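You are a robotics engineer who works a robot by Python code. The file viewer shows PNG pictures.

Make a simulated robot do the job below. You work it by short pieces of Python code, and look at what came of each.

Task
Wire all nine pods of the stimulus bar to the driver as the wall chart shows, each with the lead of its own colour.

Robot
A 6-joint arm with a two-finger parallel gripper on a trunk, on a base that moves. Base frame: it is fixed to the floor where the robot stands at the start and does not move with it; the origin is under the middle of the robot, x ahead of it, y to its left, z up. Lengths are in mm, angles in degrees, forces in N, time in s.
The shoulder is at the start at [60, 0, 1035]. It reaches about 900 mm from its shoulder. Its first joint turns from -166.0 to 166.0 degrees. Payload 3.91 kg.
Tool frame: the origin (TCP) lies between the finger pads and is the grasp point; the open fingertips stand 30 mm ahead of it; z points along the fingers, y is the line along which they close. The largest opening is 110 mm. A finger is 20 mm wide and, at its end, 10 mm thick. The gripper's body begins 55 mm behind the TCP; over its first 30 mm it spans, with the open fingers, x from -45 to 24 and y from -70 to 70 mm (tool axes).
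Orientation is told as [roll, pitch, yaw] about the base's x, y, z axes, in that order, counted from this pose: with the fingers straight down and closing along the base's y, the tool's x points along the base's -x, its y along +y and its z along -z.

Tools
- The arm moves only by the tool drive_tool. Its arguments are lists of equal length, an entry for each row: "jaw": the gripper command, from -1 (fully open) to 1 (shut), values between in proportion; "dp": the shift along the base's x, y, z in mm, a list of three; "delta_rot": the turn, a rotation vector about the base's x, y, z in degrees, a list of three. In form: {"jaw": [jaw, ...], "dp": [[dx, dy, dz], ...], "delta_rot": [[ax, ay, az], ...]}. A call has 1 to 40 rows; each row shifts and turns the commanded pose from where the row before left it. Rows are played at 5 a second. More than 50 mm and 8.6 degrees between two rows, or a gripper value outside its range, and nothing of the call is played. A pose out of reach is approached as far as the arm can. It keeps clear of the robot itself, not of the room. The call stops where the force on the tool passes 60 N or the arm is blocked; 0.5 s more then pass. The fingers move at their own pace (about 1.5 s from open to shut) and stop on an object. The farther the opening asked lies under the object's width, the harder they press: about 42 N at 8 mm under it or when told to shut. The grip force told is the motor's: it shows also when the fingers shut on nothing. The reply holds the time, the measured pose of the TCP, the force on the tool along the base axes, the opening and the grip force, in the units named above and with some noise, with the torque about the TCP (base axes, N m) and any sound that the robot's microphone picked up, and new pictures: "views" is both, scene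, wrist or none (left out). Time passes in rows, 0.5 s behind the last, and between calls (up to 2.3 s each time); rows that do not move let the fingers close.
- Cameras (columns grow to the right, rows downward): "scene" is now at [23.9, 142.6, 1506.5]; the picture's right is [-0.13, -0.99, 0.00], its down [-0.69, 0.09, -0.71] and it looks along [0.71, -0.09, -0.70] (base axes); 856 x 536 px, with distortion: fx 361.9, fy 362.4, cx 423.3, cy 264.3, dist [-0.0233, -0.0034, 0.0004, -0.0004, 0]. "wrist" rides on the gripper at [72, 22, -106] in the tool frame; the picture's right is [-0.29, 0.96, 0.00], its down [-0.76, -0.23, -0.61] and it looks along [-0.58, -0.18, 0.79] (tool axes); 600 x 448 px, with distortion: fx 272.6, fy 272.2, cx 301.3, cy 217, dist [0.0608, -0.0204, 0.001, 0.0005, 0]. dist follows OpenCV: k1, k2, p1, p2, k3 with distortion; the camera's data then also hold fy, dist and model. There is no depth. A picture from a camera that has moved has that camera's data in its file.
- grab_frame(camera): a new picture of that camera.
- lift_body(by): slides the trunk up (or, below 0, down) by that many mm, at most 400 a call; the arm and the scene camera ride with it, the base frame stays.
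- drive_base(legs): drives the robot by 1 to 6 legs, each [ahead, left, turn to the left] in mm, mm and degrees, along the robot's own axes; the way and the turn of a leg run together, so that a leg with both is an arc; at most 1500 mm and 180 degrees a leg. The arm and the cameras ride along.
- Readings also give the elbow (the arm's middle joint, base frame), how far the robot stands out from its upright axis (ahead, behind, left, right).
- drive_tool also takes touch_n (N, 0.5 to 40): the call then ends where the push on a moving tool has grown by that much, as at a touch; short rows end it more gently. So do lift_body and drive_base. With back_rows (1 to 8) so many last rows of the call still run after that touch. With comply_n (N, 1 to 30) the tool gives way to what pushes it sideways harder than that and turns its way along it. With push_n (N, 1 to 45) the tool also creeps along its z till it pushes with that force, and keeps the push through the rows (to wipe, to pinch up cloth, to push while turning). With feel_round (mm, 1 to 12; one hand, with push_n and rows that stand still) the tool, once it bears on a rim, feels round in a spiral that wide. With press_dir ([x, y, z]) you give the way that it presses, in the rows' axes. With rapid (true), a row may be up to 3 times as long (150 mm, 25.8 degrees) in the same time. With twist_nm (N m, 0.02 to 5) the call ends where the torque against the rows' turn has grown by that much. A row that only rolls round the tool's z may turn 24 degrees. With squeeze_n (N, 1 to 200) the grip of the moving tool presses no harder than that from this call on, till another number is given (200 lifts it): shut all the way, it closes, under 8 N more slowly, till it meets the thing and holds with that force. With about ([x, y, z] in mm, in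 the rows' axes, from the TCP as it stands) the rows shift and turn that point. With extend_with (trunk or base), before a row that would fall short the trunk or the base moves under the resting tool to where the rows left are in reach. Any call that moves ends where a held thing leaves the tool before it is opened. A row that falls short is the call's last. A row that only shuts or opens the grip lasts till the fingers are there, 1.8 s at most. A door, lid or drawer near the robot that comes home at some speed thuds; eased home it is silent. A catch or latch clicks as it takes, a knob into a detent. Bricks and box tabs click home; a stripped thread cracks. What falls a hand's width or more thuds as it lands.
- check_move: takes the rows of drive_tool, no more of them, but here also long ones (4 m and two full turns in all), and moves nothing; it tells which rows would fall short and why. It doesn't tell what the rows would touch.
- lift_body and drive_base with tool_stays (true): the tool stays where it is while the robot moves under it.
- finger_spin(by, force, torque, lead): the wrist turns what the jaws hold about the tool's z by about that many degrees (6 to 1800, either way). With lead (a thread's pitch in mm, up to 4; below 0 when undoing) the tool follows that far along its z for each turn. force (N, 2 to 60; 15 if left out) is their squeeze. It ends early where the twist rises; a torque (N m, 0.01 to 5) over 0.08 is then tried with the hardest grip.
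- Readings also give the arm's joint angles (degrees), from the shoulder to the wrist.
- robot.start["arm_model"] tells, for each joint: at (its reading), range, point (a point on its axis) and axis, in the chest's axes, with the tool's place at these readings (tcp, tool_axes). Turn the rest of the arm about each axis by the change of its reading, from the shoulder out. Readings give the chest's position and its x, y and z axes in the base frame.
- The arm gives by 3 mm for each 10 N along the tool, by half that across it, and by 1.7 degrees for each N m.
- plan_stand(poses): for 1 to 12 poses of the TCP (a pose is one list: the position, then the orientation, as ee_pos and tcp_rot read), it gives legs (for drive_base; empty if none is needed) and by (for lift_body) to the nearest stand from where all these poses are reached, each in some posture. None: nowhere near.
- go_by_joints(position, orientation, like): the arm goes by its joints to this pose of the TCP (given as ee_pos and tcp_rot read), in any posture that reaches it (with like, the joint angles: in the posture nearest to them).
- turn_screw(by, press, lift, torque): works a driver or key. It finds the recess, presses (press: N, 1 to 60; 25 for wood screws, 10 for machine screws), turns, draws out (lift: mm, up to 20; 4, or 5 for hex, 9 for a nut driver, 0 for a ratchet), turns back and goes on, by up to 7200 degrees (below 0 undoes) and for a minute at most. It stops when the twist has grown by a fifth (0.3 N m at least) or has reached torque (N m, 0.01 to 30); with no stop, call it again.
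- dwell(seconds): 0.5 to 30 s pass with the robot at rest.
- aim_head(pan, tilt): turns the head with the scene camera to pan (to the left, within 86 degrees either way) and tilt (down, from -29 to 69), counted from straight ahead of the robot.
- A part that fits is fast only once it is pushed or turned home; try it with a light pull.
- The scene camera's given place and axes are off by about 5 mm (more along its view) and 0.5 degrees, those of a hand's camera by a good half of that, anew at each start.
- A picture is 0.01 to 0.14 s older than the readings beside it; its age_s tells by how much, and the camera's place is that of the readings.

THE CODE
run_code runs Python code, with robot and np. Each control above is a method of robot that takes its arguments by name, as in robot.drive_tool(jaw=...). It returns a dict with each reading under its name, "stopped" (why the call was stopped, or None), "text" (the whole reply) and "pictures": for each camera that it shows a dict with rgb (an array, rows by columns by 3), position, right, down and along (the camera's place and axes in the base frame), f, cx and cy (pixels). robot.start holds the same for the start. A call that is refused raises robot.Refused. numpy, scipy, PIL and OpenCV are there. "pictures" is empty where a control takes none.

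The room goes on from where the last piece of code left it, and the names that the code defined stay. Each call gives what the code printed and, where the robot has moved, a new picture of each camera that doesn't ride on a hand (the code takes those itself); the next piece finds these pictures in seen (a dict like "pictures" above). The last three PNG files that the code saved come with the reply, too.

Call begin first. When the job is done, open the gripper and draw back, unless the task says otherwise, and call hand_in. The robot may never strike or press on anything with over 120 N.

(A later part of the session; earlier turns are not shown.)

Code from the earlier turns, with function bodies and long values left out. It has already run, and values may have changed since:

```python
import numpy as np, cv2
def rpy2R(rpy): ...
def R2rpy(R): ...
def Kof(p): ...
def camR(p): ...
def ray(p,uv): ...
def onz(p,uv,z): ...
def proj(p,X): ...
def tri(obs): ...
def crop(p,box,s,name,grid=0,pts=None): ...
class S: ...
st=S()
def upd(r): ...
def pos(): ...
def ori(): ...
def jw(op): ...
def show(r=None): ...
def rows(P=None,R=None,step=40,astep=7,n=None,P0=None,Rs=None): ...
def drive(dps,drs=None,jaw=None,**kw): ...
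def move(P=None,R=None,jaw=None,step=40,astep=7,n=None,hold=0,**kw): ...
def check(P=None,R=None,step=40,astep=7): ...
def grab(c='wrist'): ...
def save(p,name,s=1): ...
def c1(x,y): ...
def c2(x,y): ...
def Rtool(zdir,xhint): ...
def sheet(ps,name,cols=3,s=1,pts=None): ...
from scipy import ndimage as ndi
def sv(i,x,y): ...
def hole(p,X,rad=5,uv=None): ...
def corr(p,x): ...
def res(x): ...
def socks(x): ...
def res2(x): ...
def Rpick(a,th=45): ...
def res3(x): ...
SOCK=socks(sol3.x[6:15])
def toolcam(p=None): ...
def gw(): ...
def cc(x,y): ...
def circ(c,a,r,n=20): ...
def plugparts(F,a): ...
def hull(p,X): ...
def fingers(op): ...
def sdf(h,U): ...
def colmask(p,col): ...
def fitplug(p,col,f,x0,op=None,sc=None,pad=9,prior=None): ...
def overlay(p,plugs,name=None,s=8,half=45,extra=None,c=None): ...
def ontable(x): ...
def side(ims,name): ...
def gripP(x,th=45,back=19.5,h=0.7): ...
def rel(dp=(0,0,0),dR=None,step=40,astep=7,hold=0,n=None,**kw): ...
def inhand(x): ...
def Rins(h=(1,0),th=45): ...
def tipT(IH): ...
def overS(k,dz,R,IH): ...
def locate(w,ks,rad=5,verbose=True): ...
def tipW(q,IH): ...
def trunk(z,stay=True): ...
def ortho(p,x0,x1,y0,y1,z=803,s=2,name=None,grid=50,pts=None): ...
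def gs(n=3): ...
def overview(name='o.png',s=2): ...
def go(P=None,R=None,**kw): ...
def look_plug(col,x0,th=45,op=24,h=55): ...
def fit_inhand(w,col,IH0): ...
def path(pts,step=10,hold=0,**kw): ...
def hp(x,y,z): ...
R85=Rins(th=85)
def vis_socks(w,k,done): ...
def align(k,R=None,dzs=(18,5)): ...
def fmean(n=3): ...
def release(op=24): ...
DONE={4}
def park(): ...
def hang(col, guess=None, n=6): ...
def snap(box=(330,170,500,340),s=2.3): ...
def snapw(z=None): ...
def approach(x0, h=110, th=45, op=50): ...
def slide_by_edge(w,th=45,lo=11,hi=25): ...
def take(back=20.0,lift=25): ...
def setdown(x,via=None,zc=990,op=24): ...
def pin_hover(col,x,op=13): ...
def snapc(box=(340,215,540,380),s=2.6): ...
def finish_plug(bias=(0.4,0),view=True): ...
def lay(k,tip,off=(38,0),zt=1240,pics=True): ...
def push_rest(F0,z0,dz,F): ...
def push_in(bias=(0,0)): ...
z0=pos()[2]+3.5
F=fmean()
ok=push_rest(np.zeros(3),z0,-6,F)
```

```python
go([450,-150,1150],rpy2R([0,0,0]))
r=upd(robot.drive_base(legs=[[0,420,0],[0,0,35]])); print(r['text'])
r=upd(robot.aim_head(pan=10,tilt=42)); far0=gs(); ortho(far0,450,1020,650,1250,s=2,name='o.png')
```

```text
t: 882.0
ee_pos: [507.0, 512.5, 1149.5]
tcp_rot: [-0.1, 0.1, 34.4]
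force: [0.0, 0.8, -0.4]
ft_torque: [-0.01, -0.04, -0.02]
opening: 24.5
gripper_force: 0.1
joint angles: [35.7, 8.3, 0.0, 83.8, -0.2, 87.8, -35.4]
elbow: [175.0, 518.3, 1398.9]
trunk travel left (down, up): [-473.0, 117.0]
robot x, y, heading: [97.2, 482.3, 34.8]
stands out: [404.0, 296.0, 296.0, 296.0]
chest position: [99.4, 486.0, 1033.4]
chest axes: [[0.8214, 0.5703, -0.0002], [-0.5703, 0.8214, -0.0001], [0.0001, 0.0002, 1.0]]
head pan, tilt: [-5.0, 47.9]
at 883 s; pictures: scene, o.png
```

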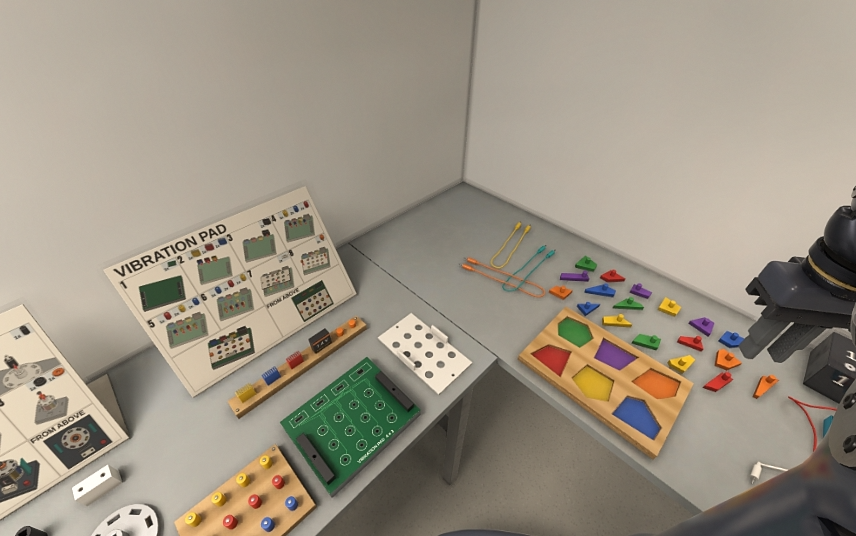

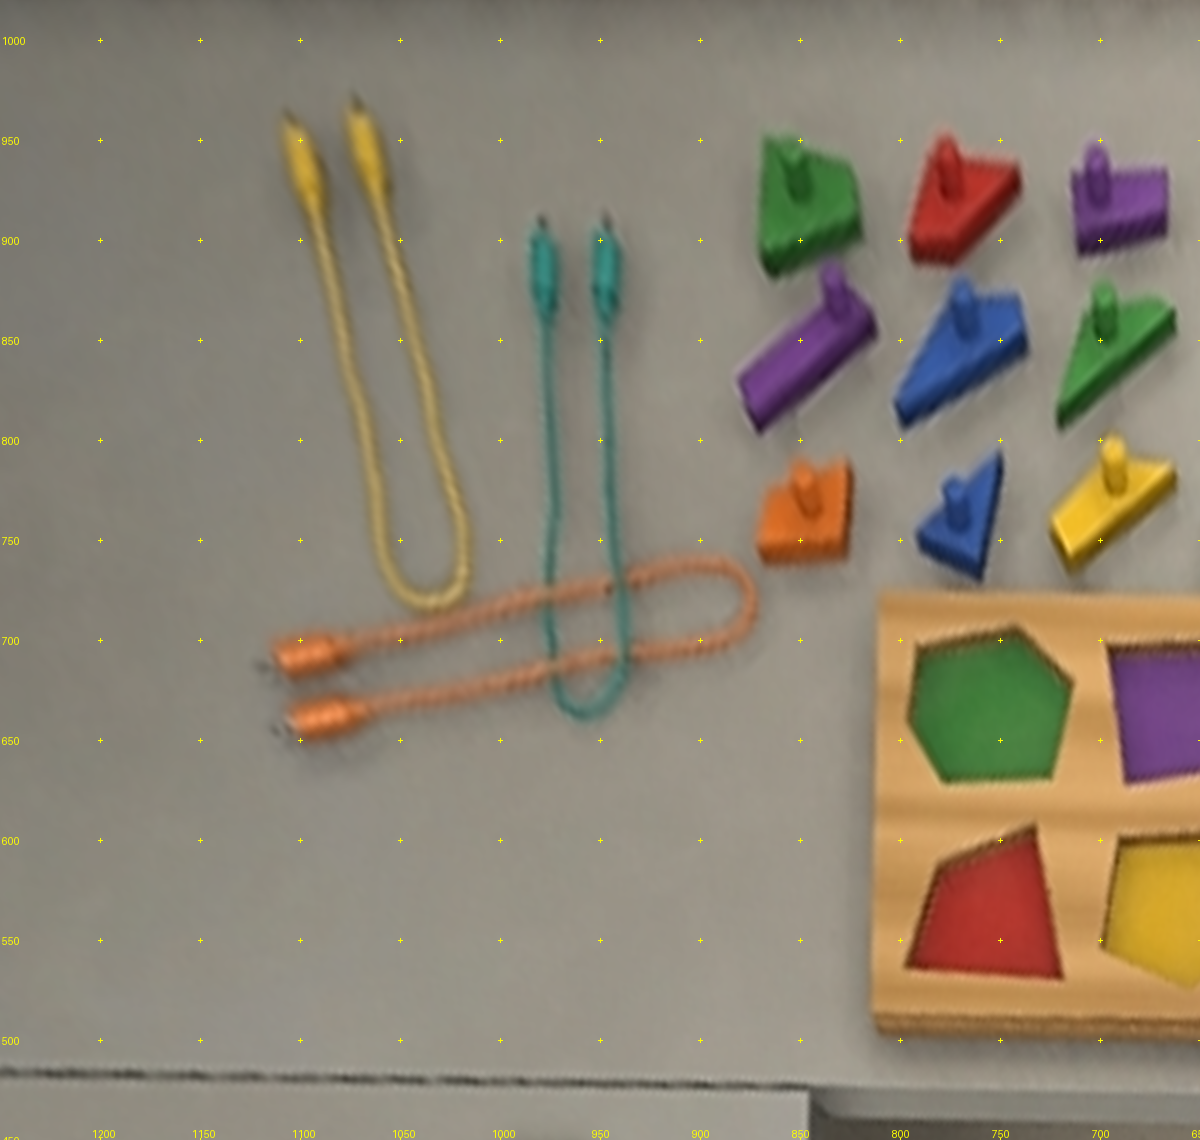

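```python
r=upd(robot.drive_base(legs=[[55,0,0]])); print(r['robot x, y, heading'],r['stopped'])
Rv=rpy2R([0,-3,35])
print(check([690,950,900],Rv))
go([650,850,1020],Rv,jaw=-1); go([690,950,900],Rv,hold=3); show(); w=gw(); ortho(w,630,780,850,1050,s=6,grid=10,name='f.png'); save(w,'w.png',1.5)
```

```text
[145.9, 516.3, 34.9] None
every row is in reach
t 889.3 pos [688.0, 950.6, 899.3] rot [0.3, -3.1, 35.3] F [-0.1, -0.1, 0.0] T [0.01, -0.04, 0.0] op 109.9 gf 0.1 stop None q [-4.1, 62.6, 0.0, 43.4, 0.1, 70.8, 3.6] []
at 889 s; pictures: scene, f.png, w.png
```

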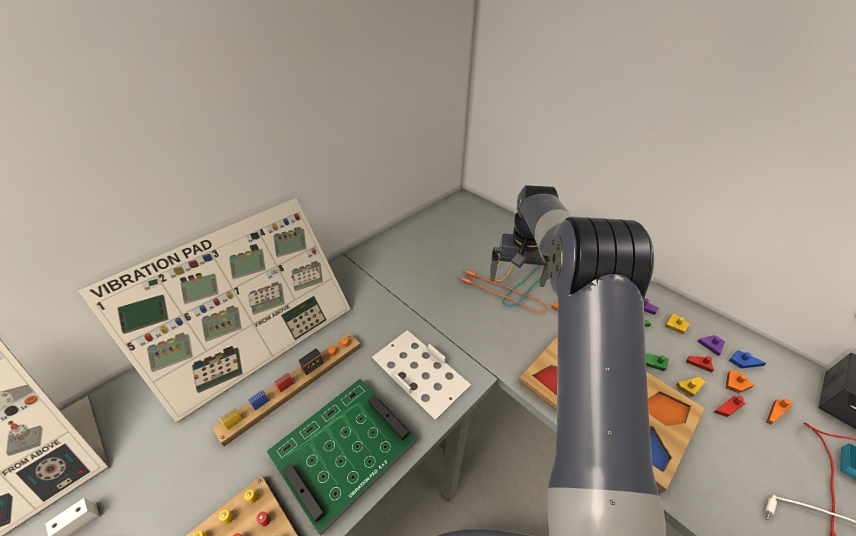

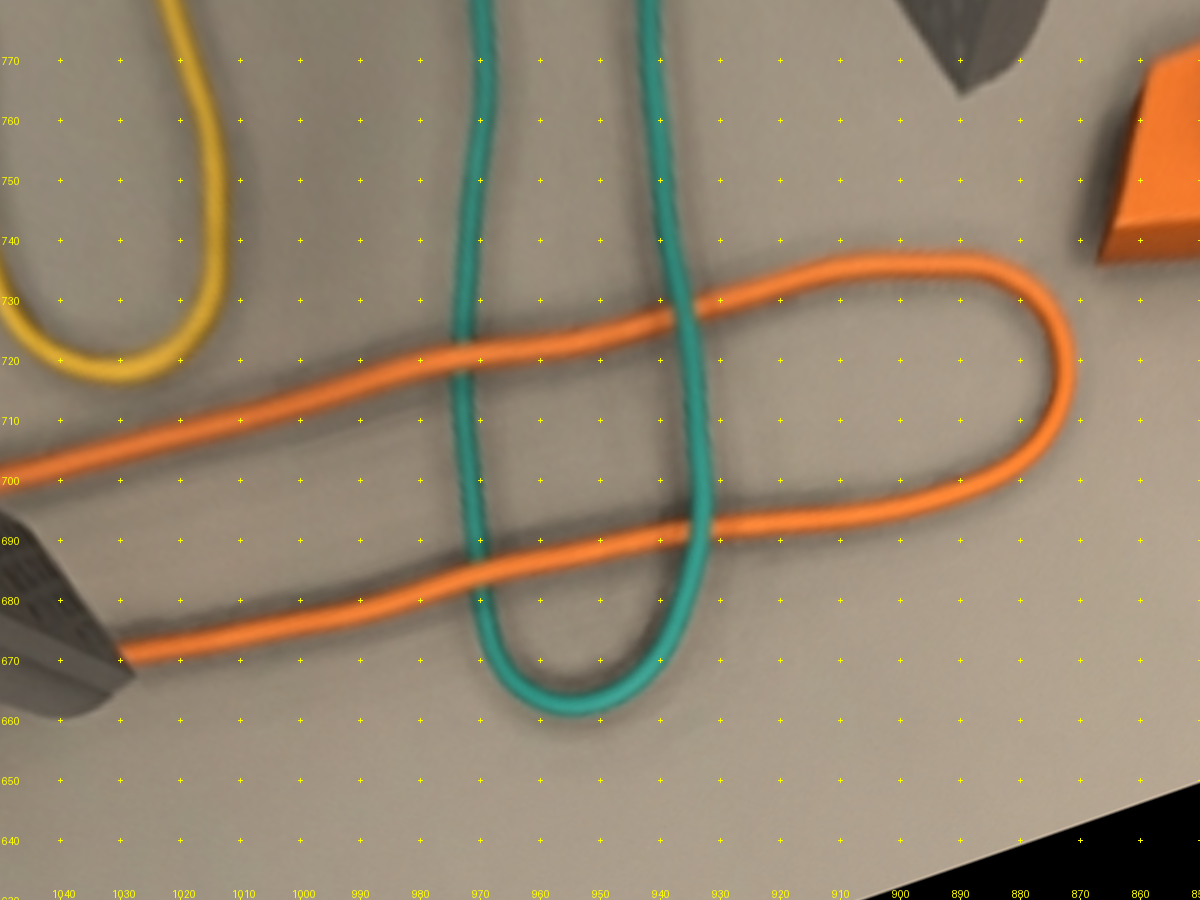

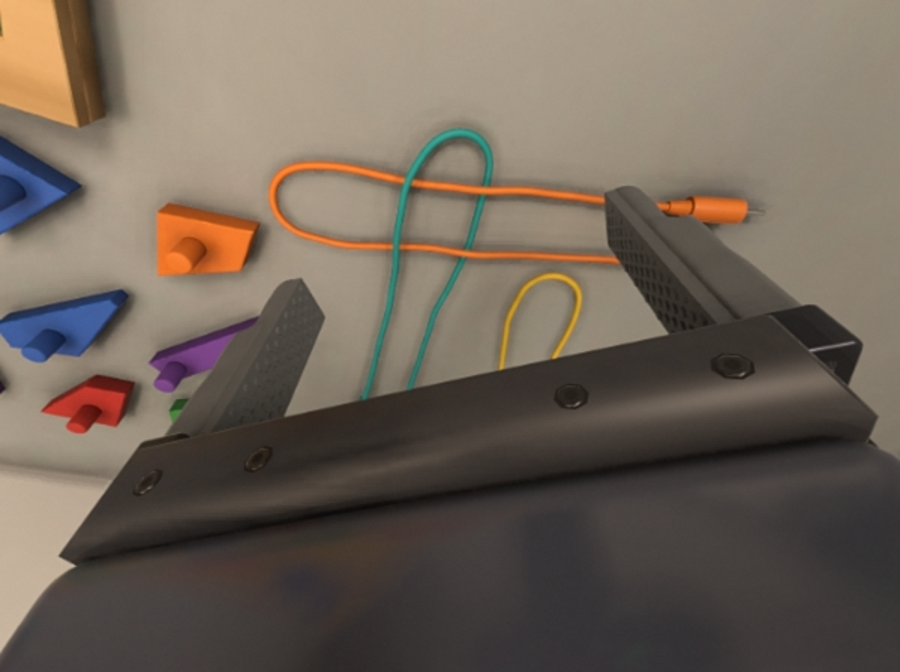

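```python
x0=[658,1100,100]
P,R=gripP(x0)
go([620,950,1000],rpy2R([0,0,-20])); go([630,1000,990],Rpick(ontable(x0)[1],25)); go(P+[0,0,100],R,jaw=jw(50)); show()
look_plug('orange',x0,op=22); take(); show()
for d in ([-20,100,10],[-30,140,20],[-60,170,30]): print(d,check(pos()+d,Rpick(ontable(x0)[1],55)))
```

```text
t 895.1 pos [665.6, 1067.5, 929.7] rot [0.4, 44.9, -79.5] F [0.1, 0.4, 0.6] T [0.0, -0.03, 0.01] op 50.2 gf 0.1 stop None q [-2.1, 64.1, 0.0, 45.9, 48.6, 56.9, 93.7] []
far fit [ 653.63 1092.75  103.28] 0.9912596281803248
near fit [ 654.54 1093.22  102.62] 0.9842039882135925
STOPPED stopped in row 12: the force on the tool changed by as much as was asked; the commanded pose now lies on the row's line, as far along as the tool got
touch True [-0.02, -0.59, 0.16] corner height -0.3 0.8
opening 10.1 [0.7, -0.8, -0.1]
in hand [21.2  5.4  0.   0.1] op 10.1
t 903.9 pos [661.1, 1059.5, 854.4] rot [0.2, 44.9, -77.0] F [-0.2, -0.4, -0.3] T [-0.01, 0.02, 0.03] op 10.1 gf 42.0 stop None q [-1.5, 71.3, 0.0, 45.5, 52.1, 55.3, 85.1] []
[-20, 100, 10] every row is in reach
[-30, 140, 20] every row is in reach
[-60, 170, 30] every row is in reach
at 904 s; pictures: scene, f.png, g.png
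```

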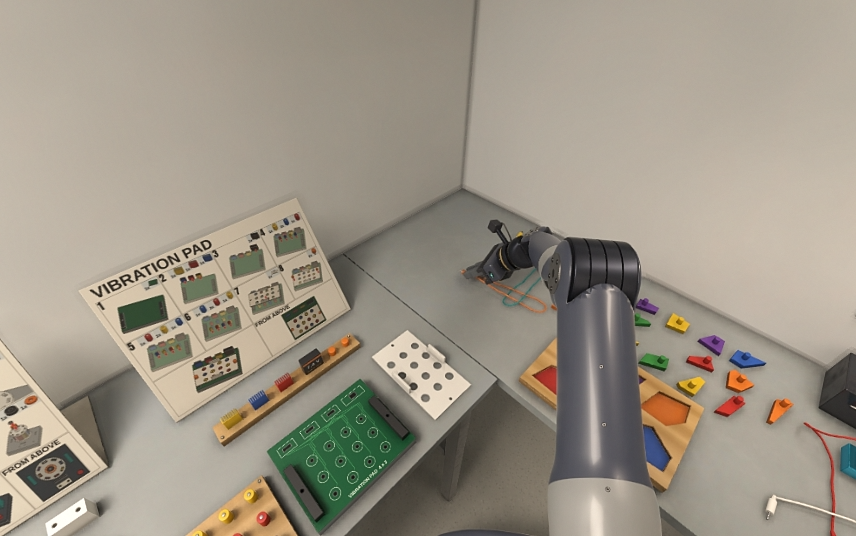

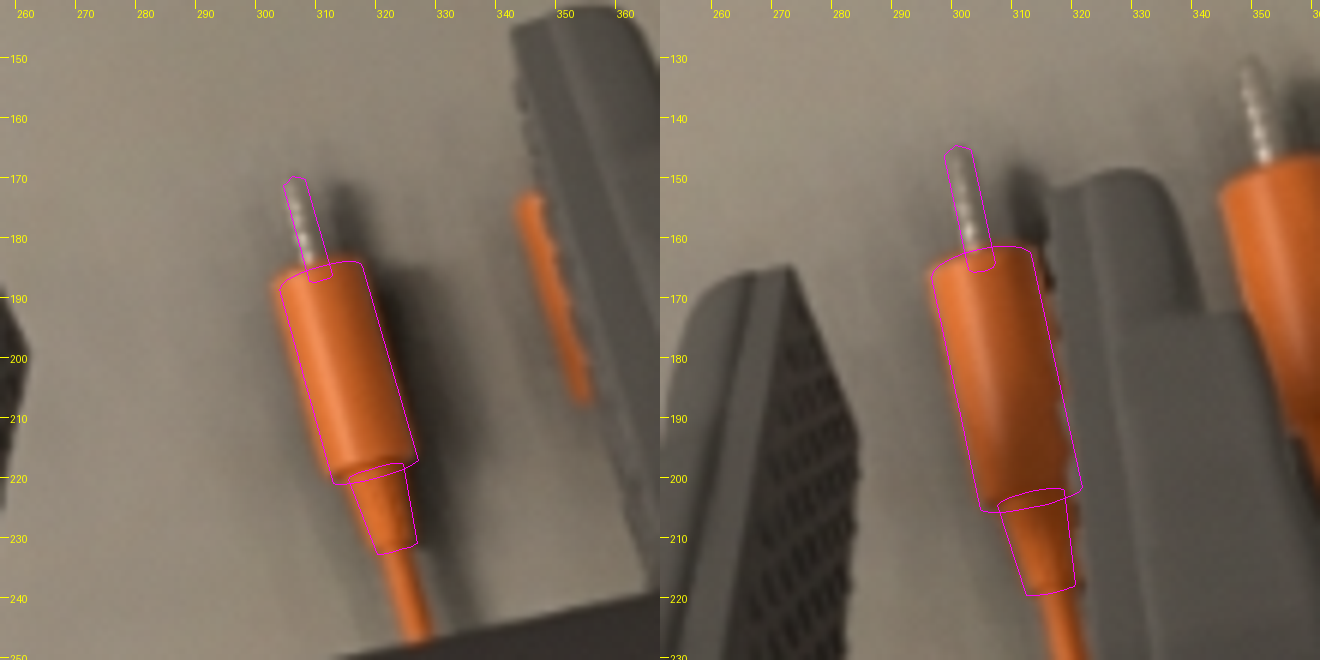

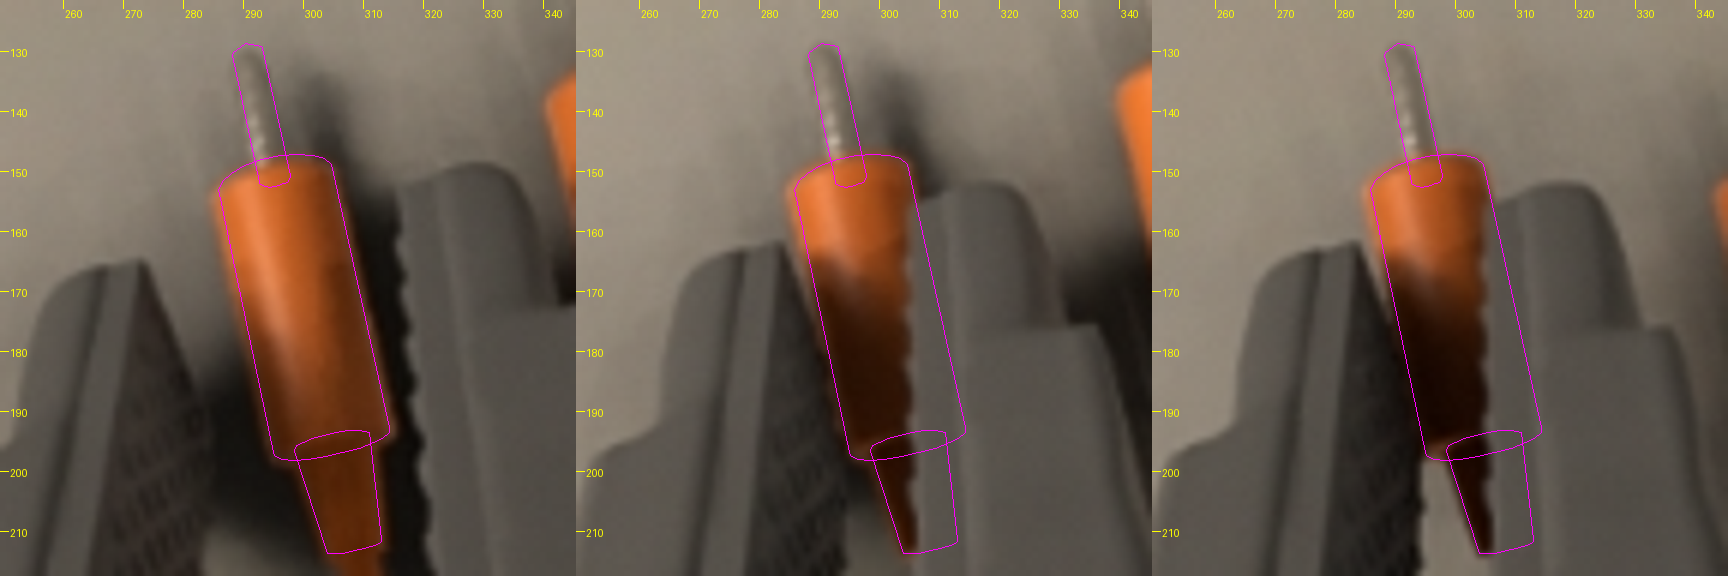

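```python
ims=[]
def snapf(): ims.append(crop(gs(1),(420,210,570,340),3.5,None))
a=ontable(x0)[1]; P0=pos()
go(P0+[-18,80,10],Rpick(a,50),step=5,hold=2); snapf()
go(P0+[-45,170,25],Rpick(a,55),step=5,hold=2); snapf()
side(ims,'s.png'); show()
```

```text
t 912.3 pos [616.4, 1229.1, 880.8] rot [-0.3, 54.8, -80.5] F [0.0, 0.0, -0.4] T [0.0, 0.0, 0.03] op 10.1 gf 41.9 stop None q [-13.8, 85.1, 0.0, 16.1, 53.9, 52.1, 104.5] []
at 912 s; pictures: scene, s.png
```

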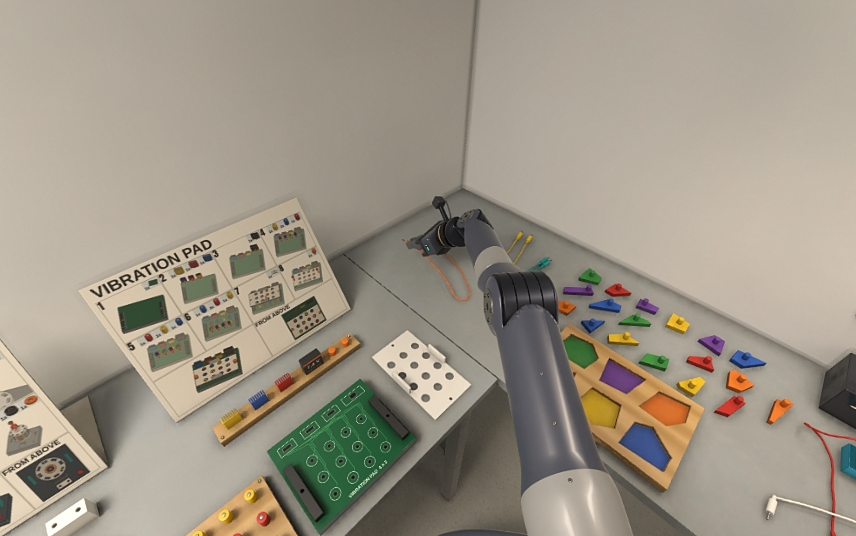

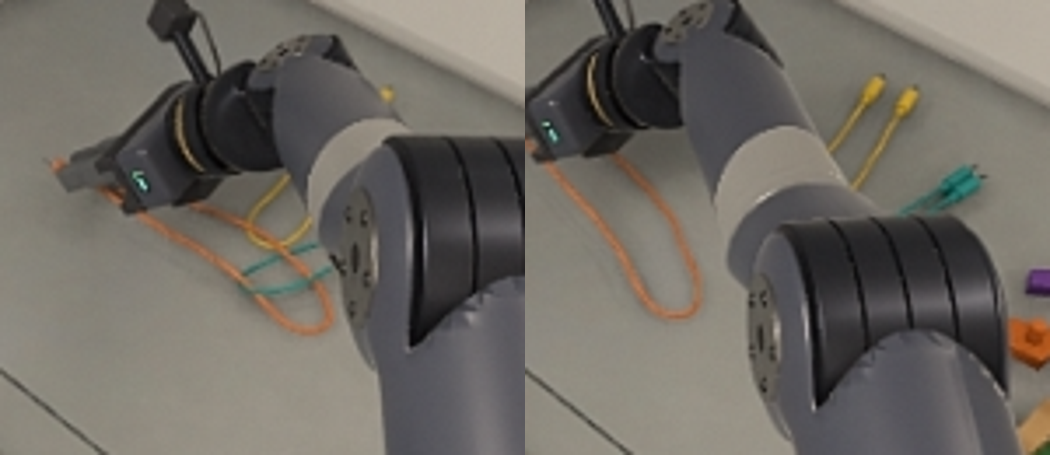

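```python
def hd(d): return (np.cos(np.radians(d)),np.sin(np.radians(d)))
path([([590,1140,1000],Rpick(a,35)),([550,1020,1110],rpy2R([0,0,-15])),([570,1060,1230],Rins(hd(45),th=62)),([570,1060,1340],Rins(hd(50),th=45))],step=10,hold=3); show()
ims=[]; ims.append(crop(gs(1),(350,60,620,360),3,'s.png'))
```

```text
t 925.7 pos [571.1, 1058.1, 1341.6] rot [-0.7, -44.7, 50.3] F [0.5, 0.8, -0.5] T [-0.01, 0.02, -0.01] op 10.1 gf 42.1 stop None q [-19.8, 34.2, 0.0, 26.8, -3.8, 74.4, 4.0] []
at 926 s; pictures: scene, s.png
```

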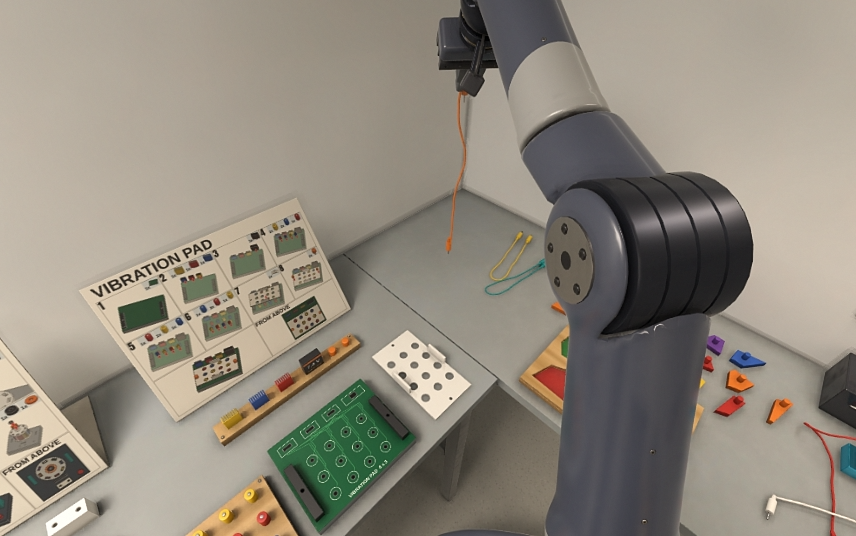

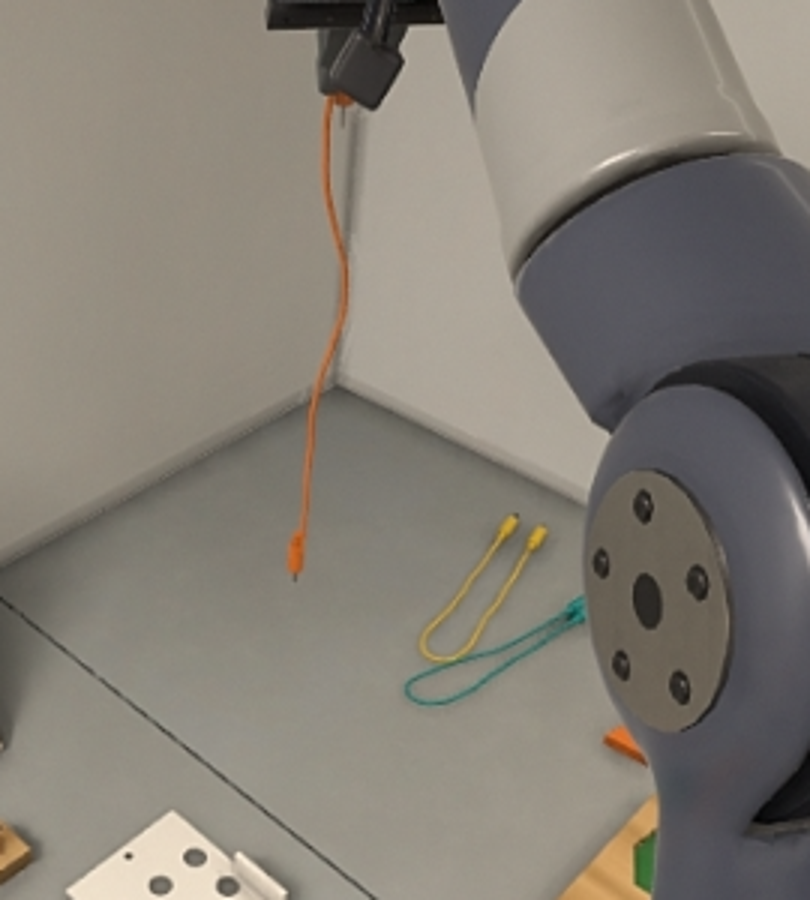

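```python
def drive_to(x,y,hdg):
    bx,by,bh=st.r['robot x, y, heading']; c,s=hd(bh); dx,dy=x-bx,y-by
    r=upd(robot.drive_base(legs=[[float(c*dx+s*dy),float(-s*dx+c*dy),0]]))
    if r['stopped']: raise RuntimeError(r['stopped'])
def turn_to(hdg):
    r=upd(robot.drive_base(legs=[[0,0,float(hdg-st.r['robot x, y, heading'][2])]]))
    if r['stopped']: raise RuntimeError(r['stopped'])
def go_home(R=None):
    path([([560,810,1345],Rins(hd(35),th=60) if R is None else R)],step=10)
    drive_to(98,482,35); turn_to(0); drive_to(98,61,0); print(st.r['robot x, y, heading']); show()
    upd(robot.aim_head(pan=-5,tilt=48))
go_home(); ov=gs(); ortho(ov,430,1050,-230,520,s=2,name='o.png')
```

```text
[97.3, 61.0, -0.0]
t 940.0 pos [608.9, 65.4, 1342.3] rot [0.4, -30.1, -0.3] F [0.7, -0.3, -0.6] T [-0.01, 0.04, -0.04] op 10.1 gf 42.1 stop None q [-0.5, 10.3, 0.0, 52.9, 0.1, 86.7, 0.5] []
at 941 s; pictures: scene, o.png
```

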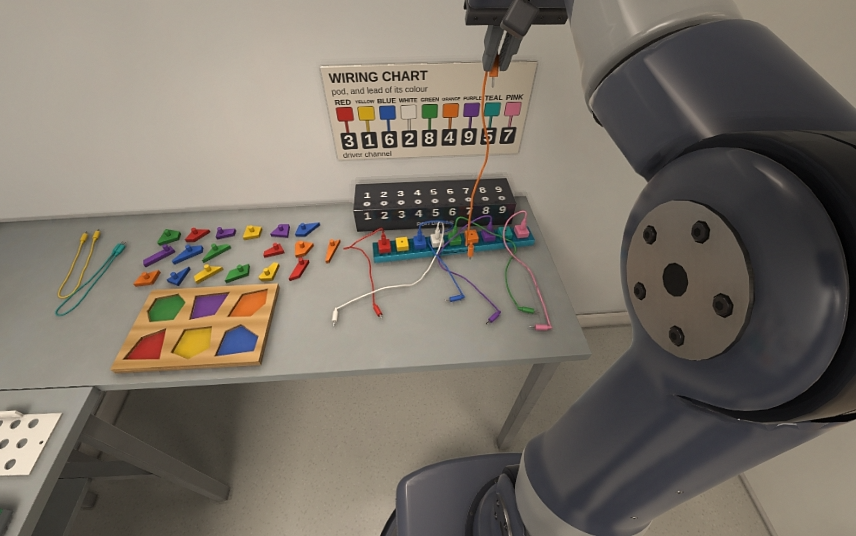

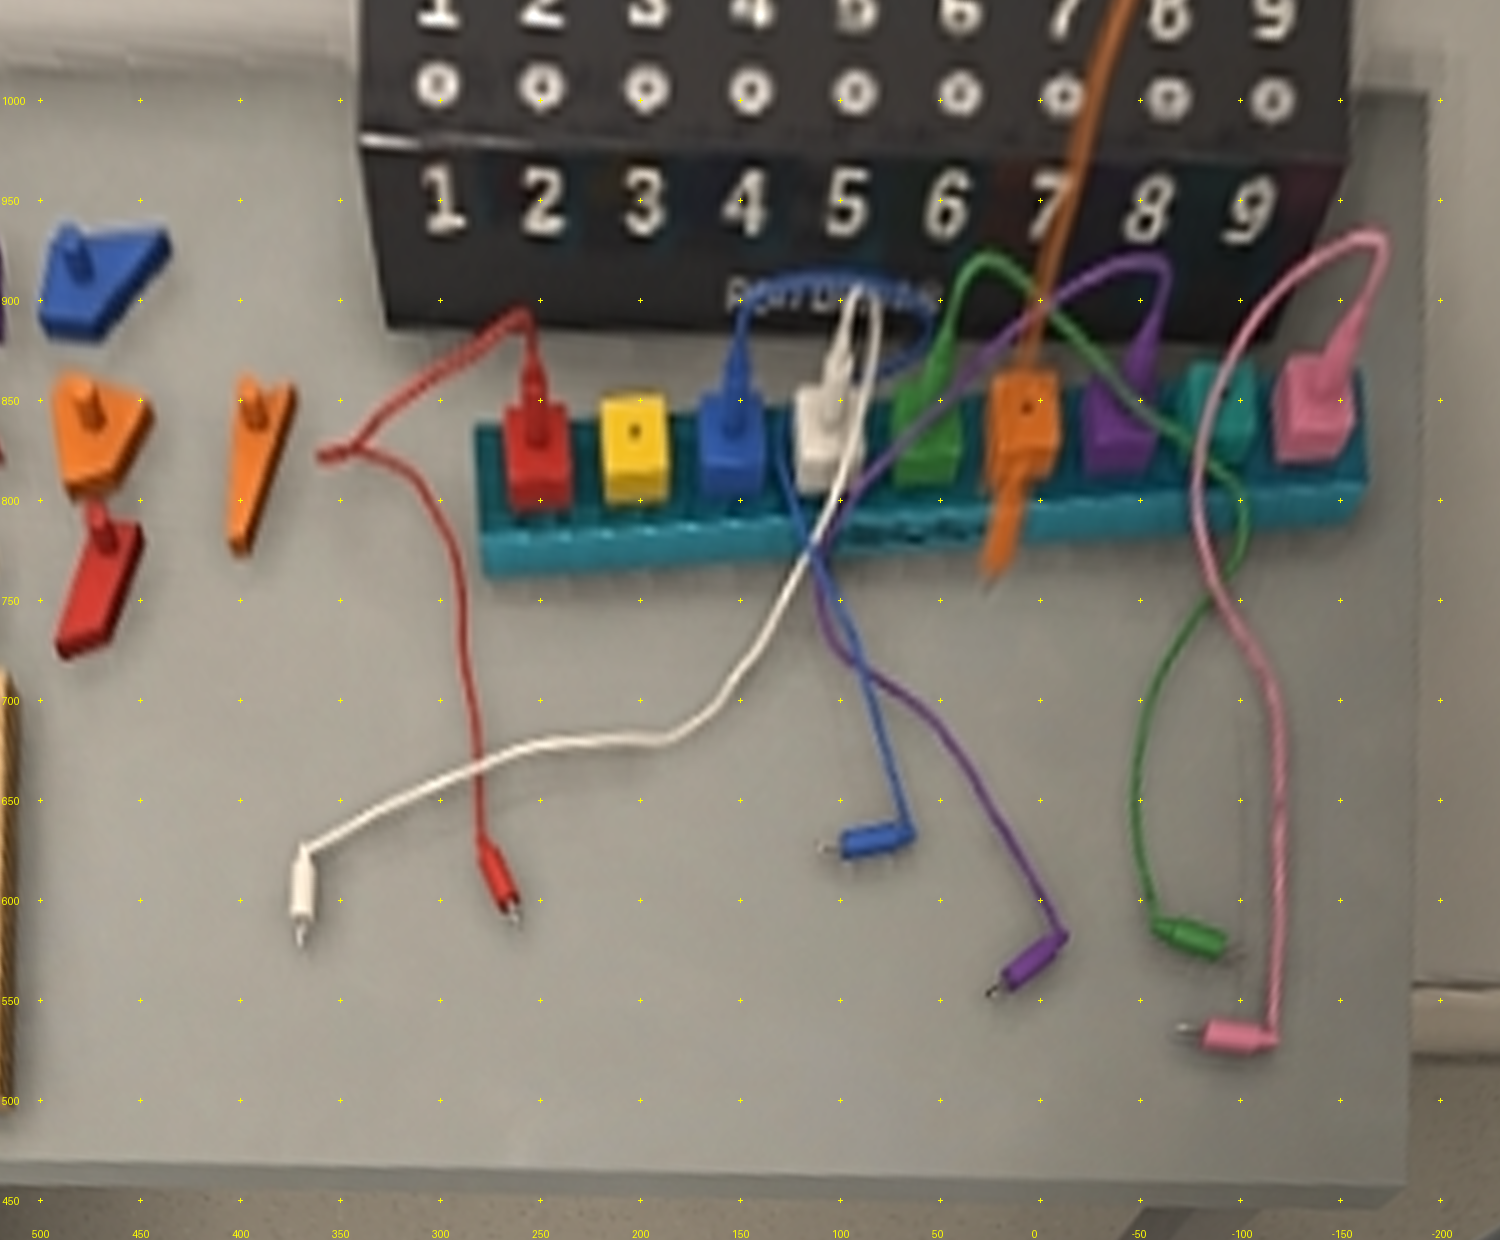

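```python
def lay(k,tip,off=(38,0),zt=1240,pics=True,dzE=50):
    t=np.array(tip,float)-off; R=Rins(th=st.th); E=overS(k,dzE,R,st.IH); D=E[:2]-t; L=np.linalg.norm(D); u=D/L
    ims=[]
    def sn():
        if pics: ims.append(ortho(gs(1),430,860,tip[1]-190,tip[1]+110,s=1.3))
    path([([t[0],t[1],zt+40],R85)],step=6,hold=5)
    path([([t[0],t[1],zt+3],R85),(np.r_[t+u*18,zt-9],R85),(np.r_[t+u*48,zt-40],R85)],step=4,hold=1); sn()
    path([(np.r_[t+u*L*0.25,zt-100],R85),(np.r_[t+u*L*0.42,zt-185],R85)],step=6,hold=1); sn()
    path([(np.r_[t+u*L*0.6,max(E[2]+15,985)],Rins(th=70))],step=6,hold=1); sn()
    trunk(835)
    path([(np.r_[t+u*L*0.8,E[2]+10],R),(E,R)],step=6,hold=2); sn()
    if pics: side(ims,'s.png')
go([500,170,1300],R85,step=6); upd(robot.dwell(seconds=15))
lay(5,(530,200),off=(38,15),zt=1245,dzE=80); wA=gw(); save(wA,'w.png',2)
```

```text
at 992 s; pictures: scene, s.png, w.png
```

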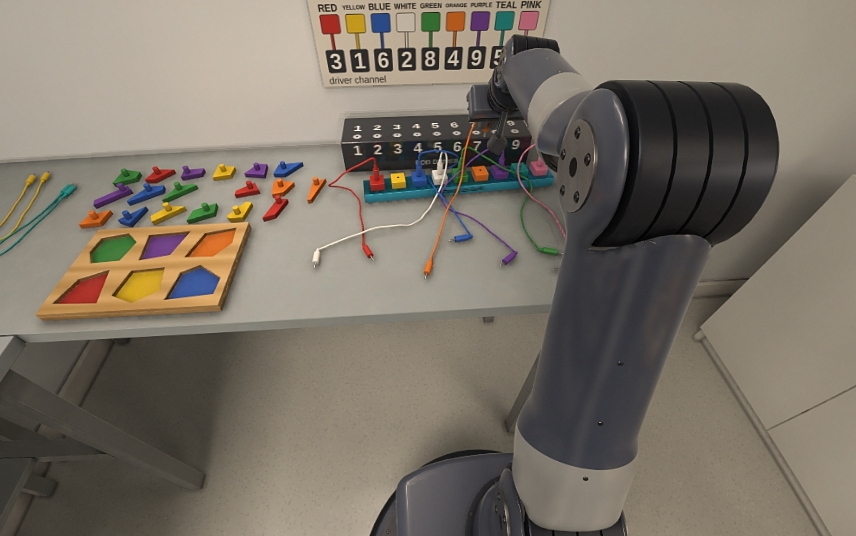

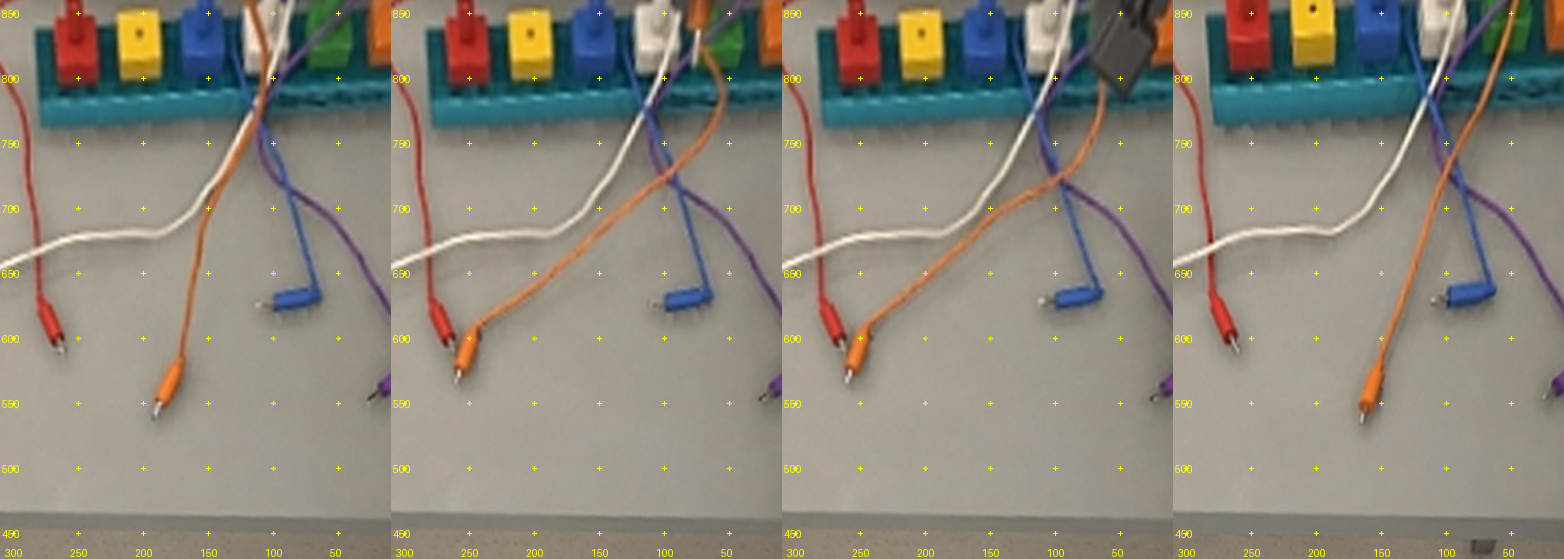

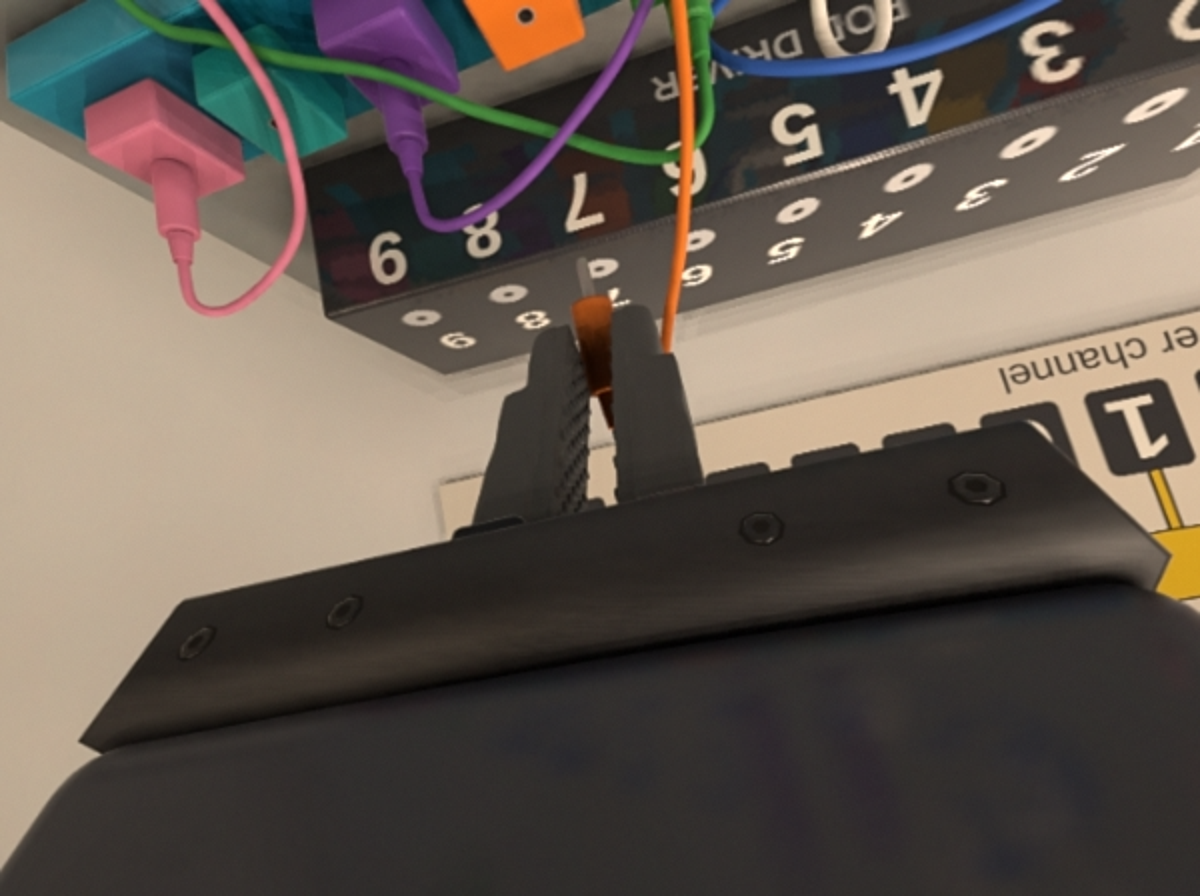

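```python
def cable3d(col,views_,ys,xr=(740,860),zr=(830,940)):
    Ms=[ndi.gaussian_filter(colmask(p,col),0.7) for p in views_]; out=[]
    X,Z=np.meshgrid(np.arange(*xr,0.7),np.arange(*zr,0.7))
    for y in ys:
        P=np.stack([X.ravel(),np.full(X.size,y),Z.ravel()],1); sc=np.ones(len(P))
        for p,M in zip(views_,Ms):
            uv=proj(p,P); sc*=ndi.map_coordinates(M,[uv[:,1],uv[:,0]],order=1)
        i=sc.argmax(); out.append(np.r_[P[i],sc[i]])
    return np.array(out)
aA=gs()
print(cable3d('green',[wA,ov,aA],[-5,5,16,27]))
print(cable3d('purple',[wA,ov,aA],[-5,5,16,27],zr=(860,940)))
print(tri([(wA,(562/2,135/2)),(ov,proj(ov,[900,-5,803]))]),SOCK[5])
```

```text
[[821.9   -5.   856.6    0.64]
 [821.9    5.   862.9    0.69]
 [798.1   16.   883.2    0.61]
 [834.5   27.   871.3    0.26]]
[[758.2   -5.   875.4    1.  ]
 [814.9    5.   884.5    0.8 ]
 [794.6   16.   895.     0.41]
 [825.4   27.   860.     0.35]]
(array([832.4 ,  14.04, 862.02]), [array([-0.5,  1.9]), array([-0.3,  0.4])]) [800.13  15.76 842.09]
at 992 s; pictures: none, as the robot has not moved
```

```python
def from_behind(k,dx=16,dz=14):
    R=Rins(th=st.th); ws=[]
    go(overS(k,max(dz,(pos()+ori()@tipT(st.IH)-SOCK[k])[2]),R,st.IH)+[dx,0,0],R,step=6)
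    go(overS(k,35,R,st.IH)+[dx,0,0],R,step=5,hold=2); ws.append(gw())
    go(overS(k,dz,R,st.IH)+[dx,0,0],R,step=4,hold=2); ws.append(gw()); print(st.r['force'])
    side([crop(w,(170,20,430,240),3,None) for w in ws],'s.png')
from_behind(5); align(5,dzs=(13,5))
```

```text
[0.0, 1.7, 0.0]
locate [5] shift [-0.42  0.4  -1.12] [0.04 0.   0.  ] res [ 0. -0.]
tip-socket [ 0.02  1.49 12.75] F [1.2, 0.0, -0.1]
locate [5, 7] shift [-5.04  1.41  2.4 ] [-0.05  0.04 -0.45] res [ 0.1 -0.3 -0.   1.5]
tip-socket [-6.27  0.91  8.66] F [0.1, 0.9, 0.5]
at 1000 s; pictures: scene, s.png, f.png, w.png
```

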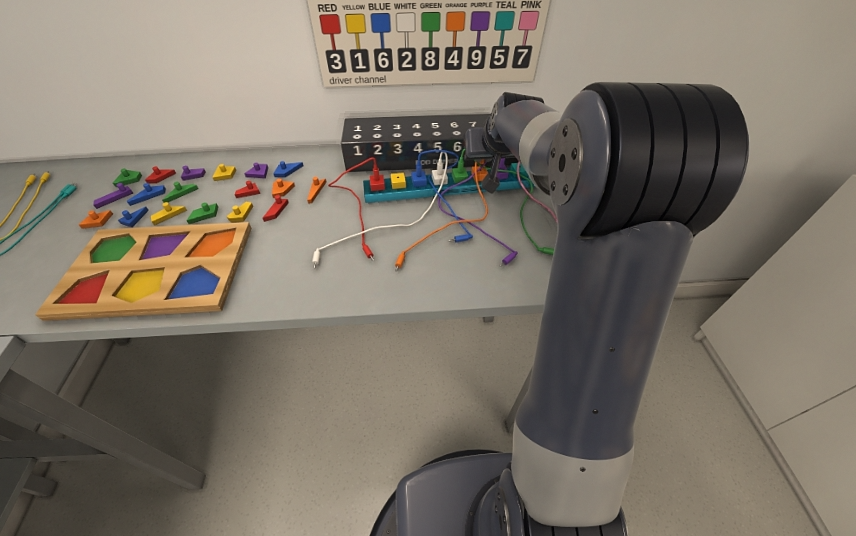

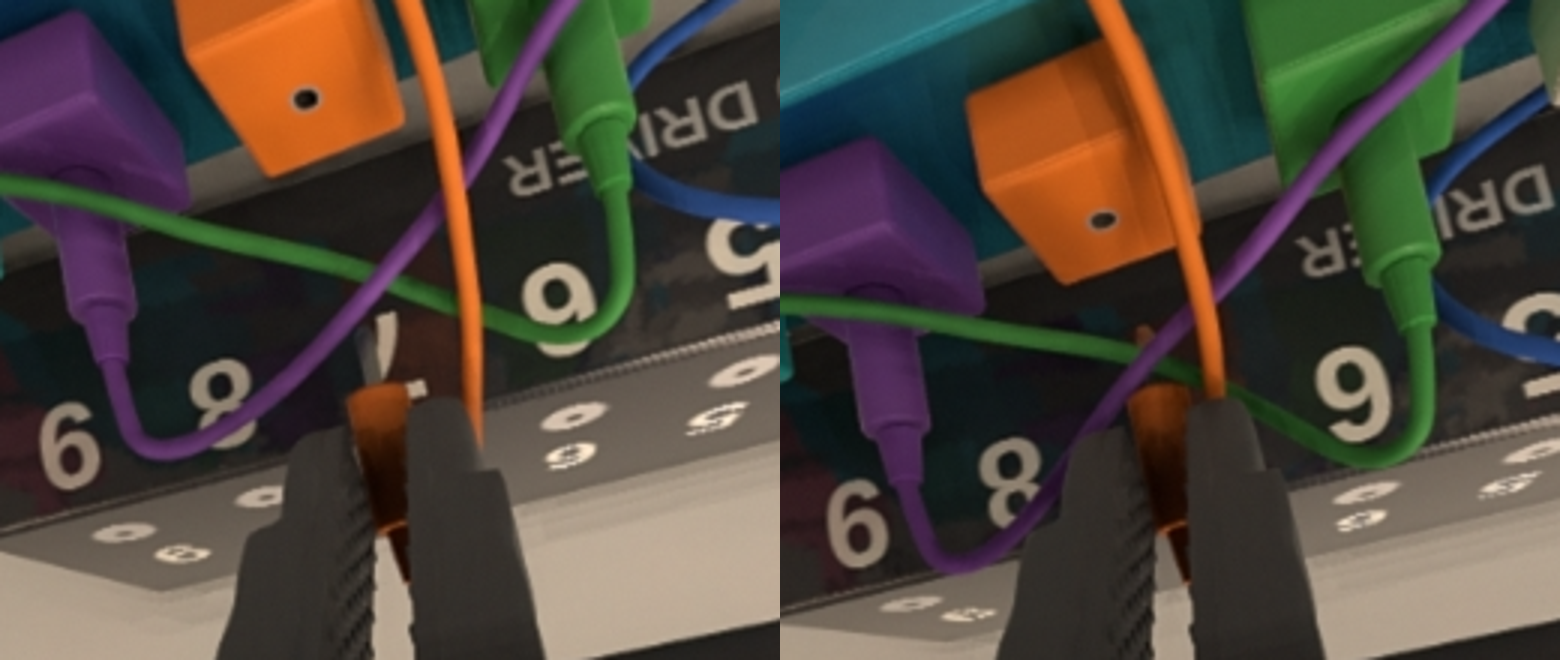

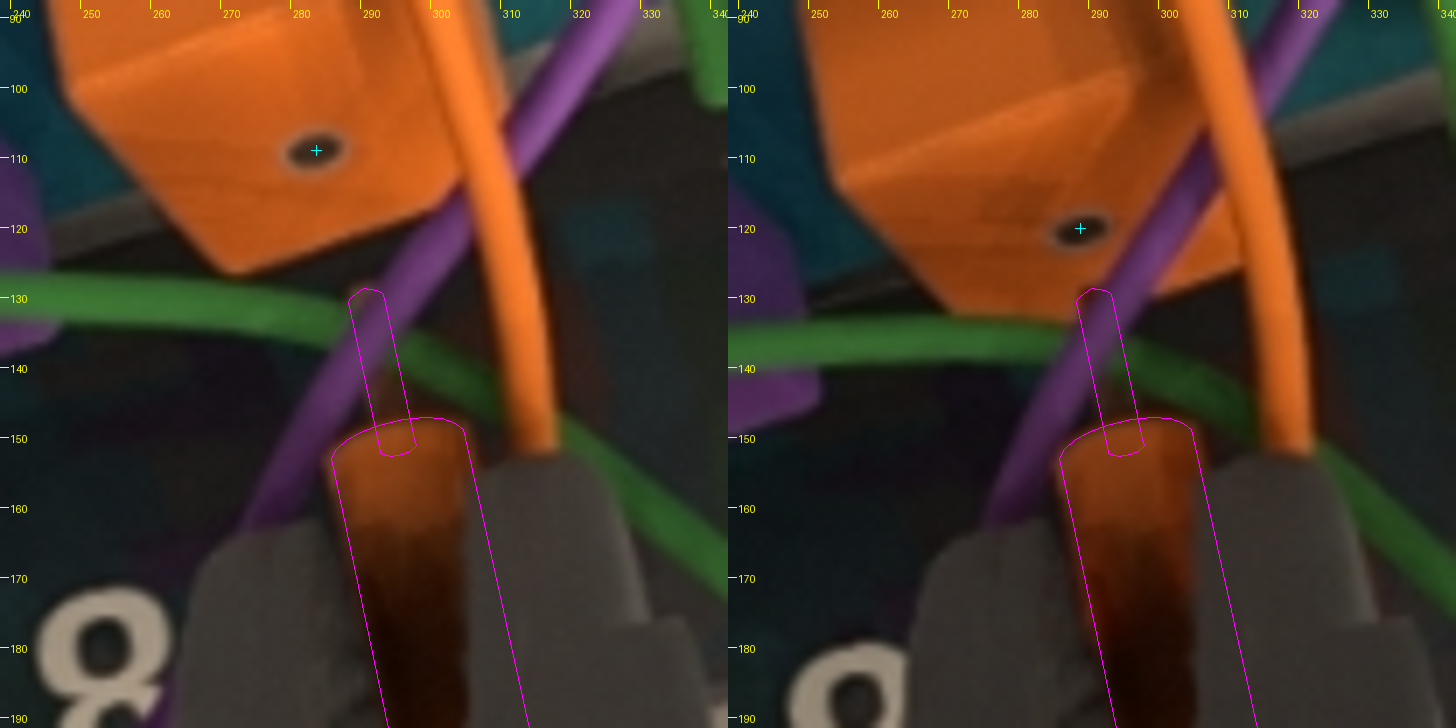

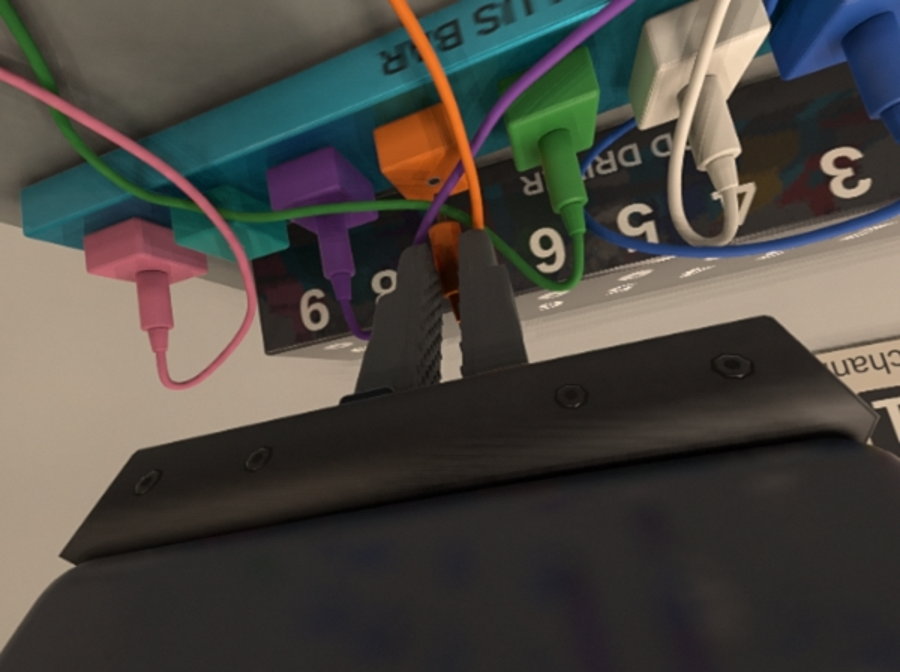

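```python
def from_front(k,dx=42,dz=6):
    R=Rins(th=st.th); ws=[]
    z=max(dz,(pos()+ori()@tipT(st.IH)-SOCK[k])[2])
    go(overS(k,z,R,st.IH)-[dx,0,0],R,step=6)
    go(overS(k,dz,R,st.IH)-[dx,0,0],R,step=5,hold=2); ws.append(gw())
    go(overS(k,dz,R,st.IH)-[dx/2.5,0,0],R,step=3,hold=2); ws.append(gw())
    go(overS(k,dz,R,st.IH),R,step=3,hold=3); ws.append(gw()); print(st.r['force'])
    side([crop(w,(210,60,390,240),3.2,None) for w in ws],'s.png'); save(ws[-1],'w.png',1.5)
rel([0,0,65],step=6); from_front(5)
```

```text
[0.3, 0.5, -0.1]
at 1012 s; pictures: scene, s.png, w.png
```

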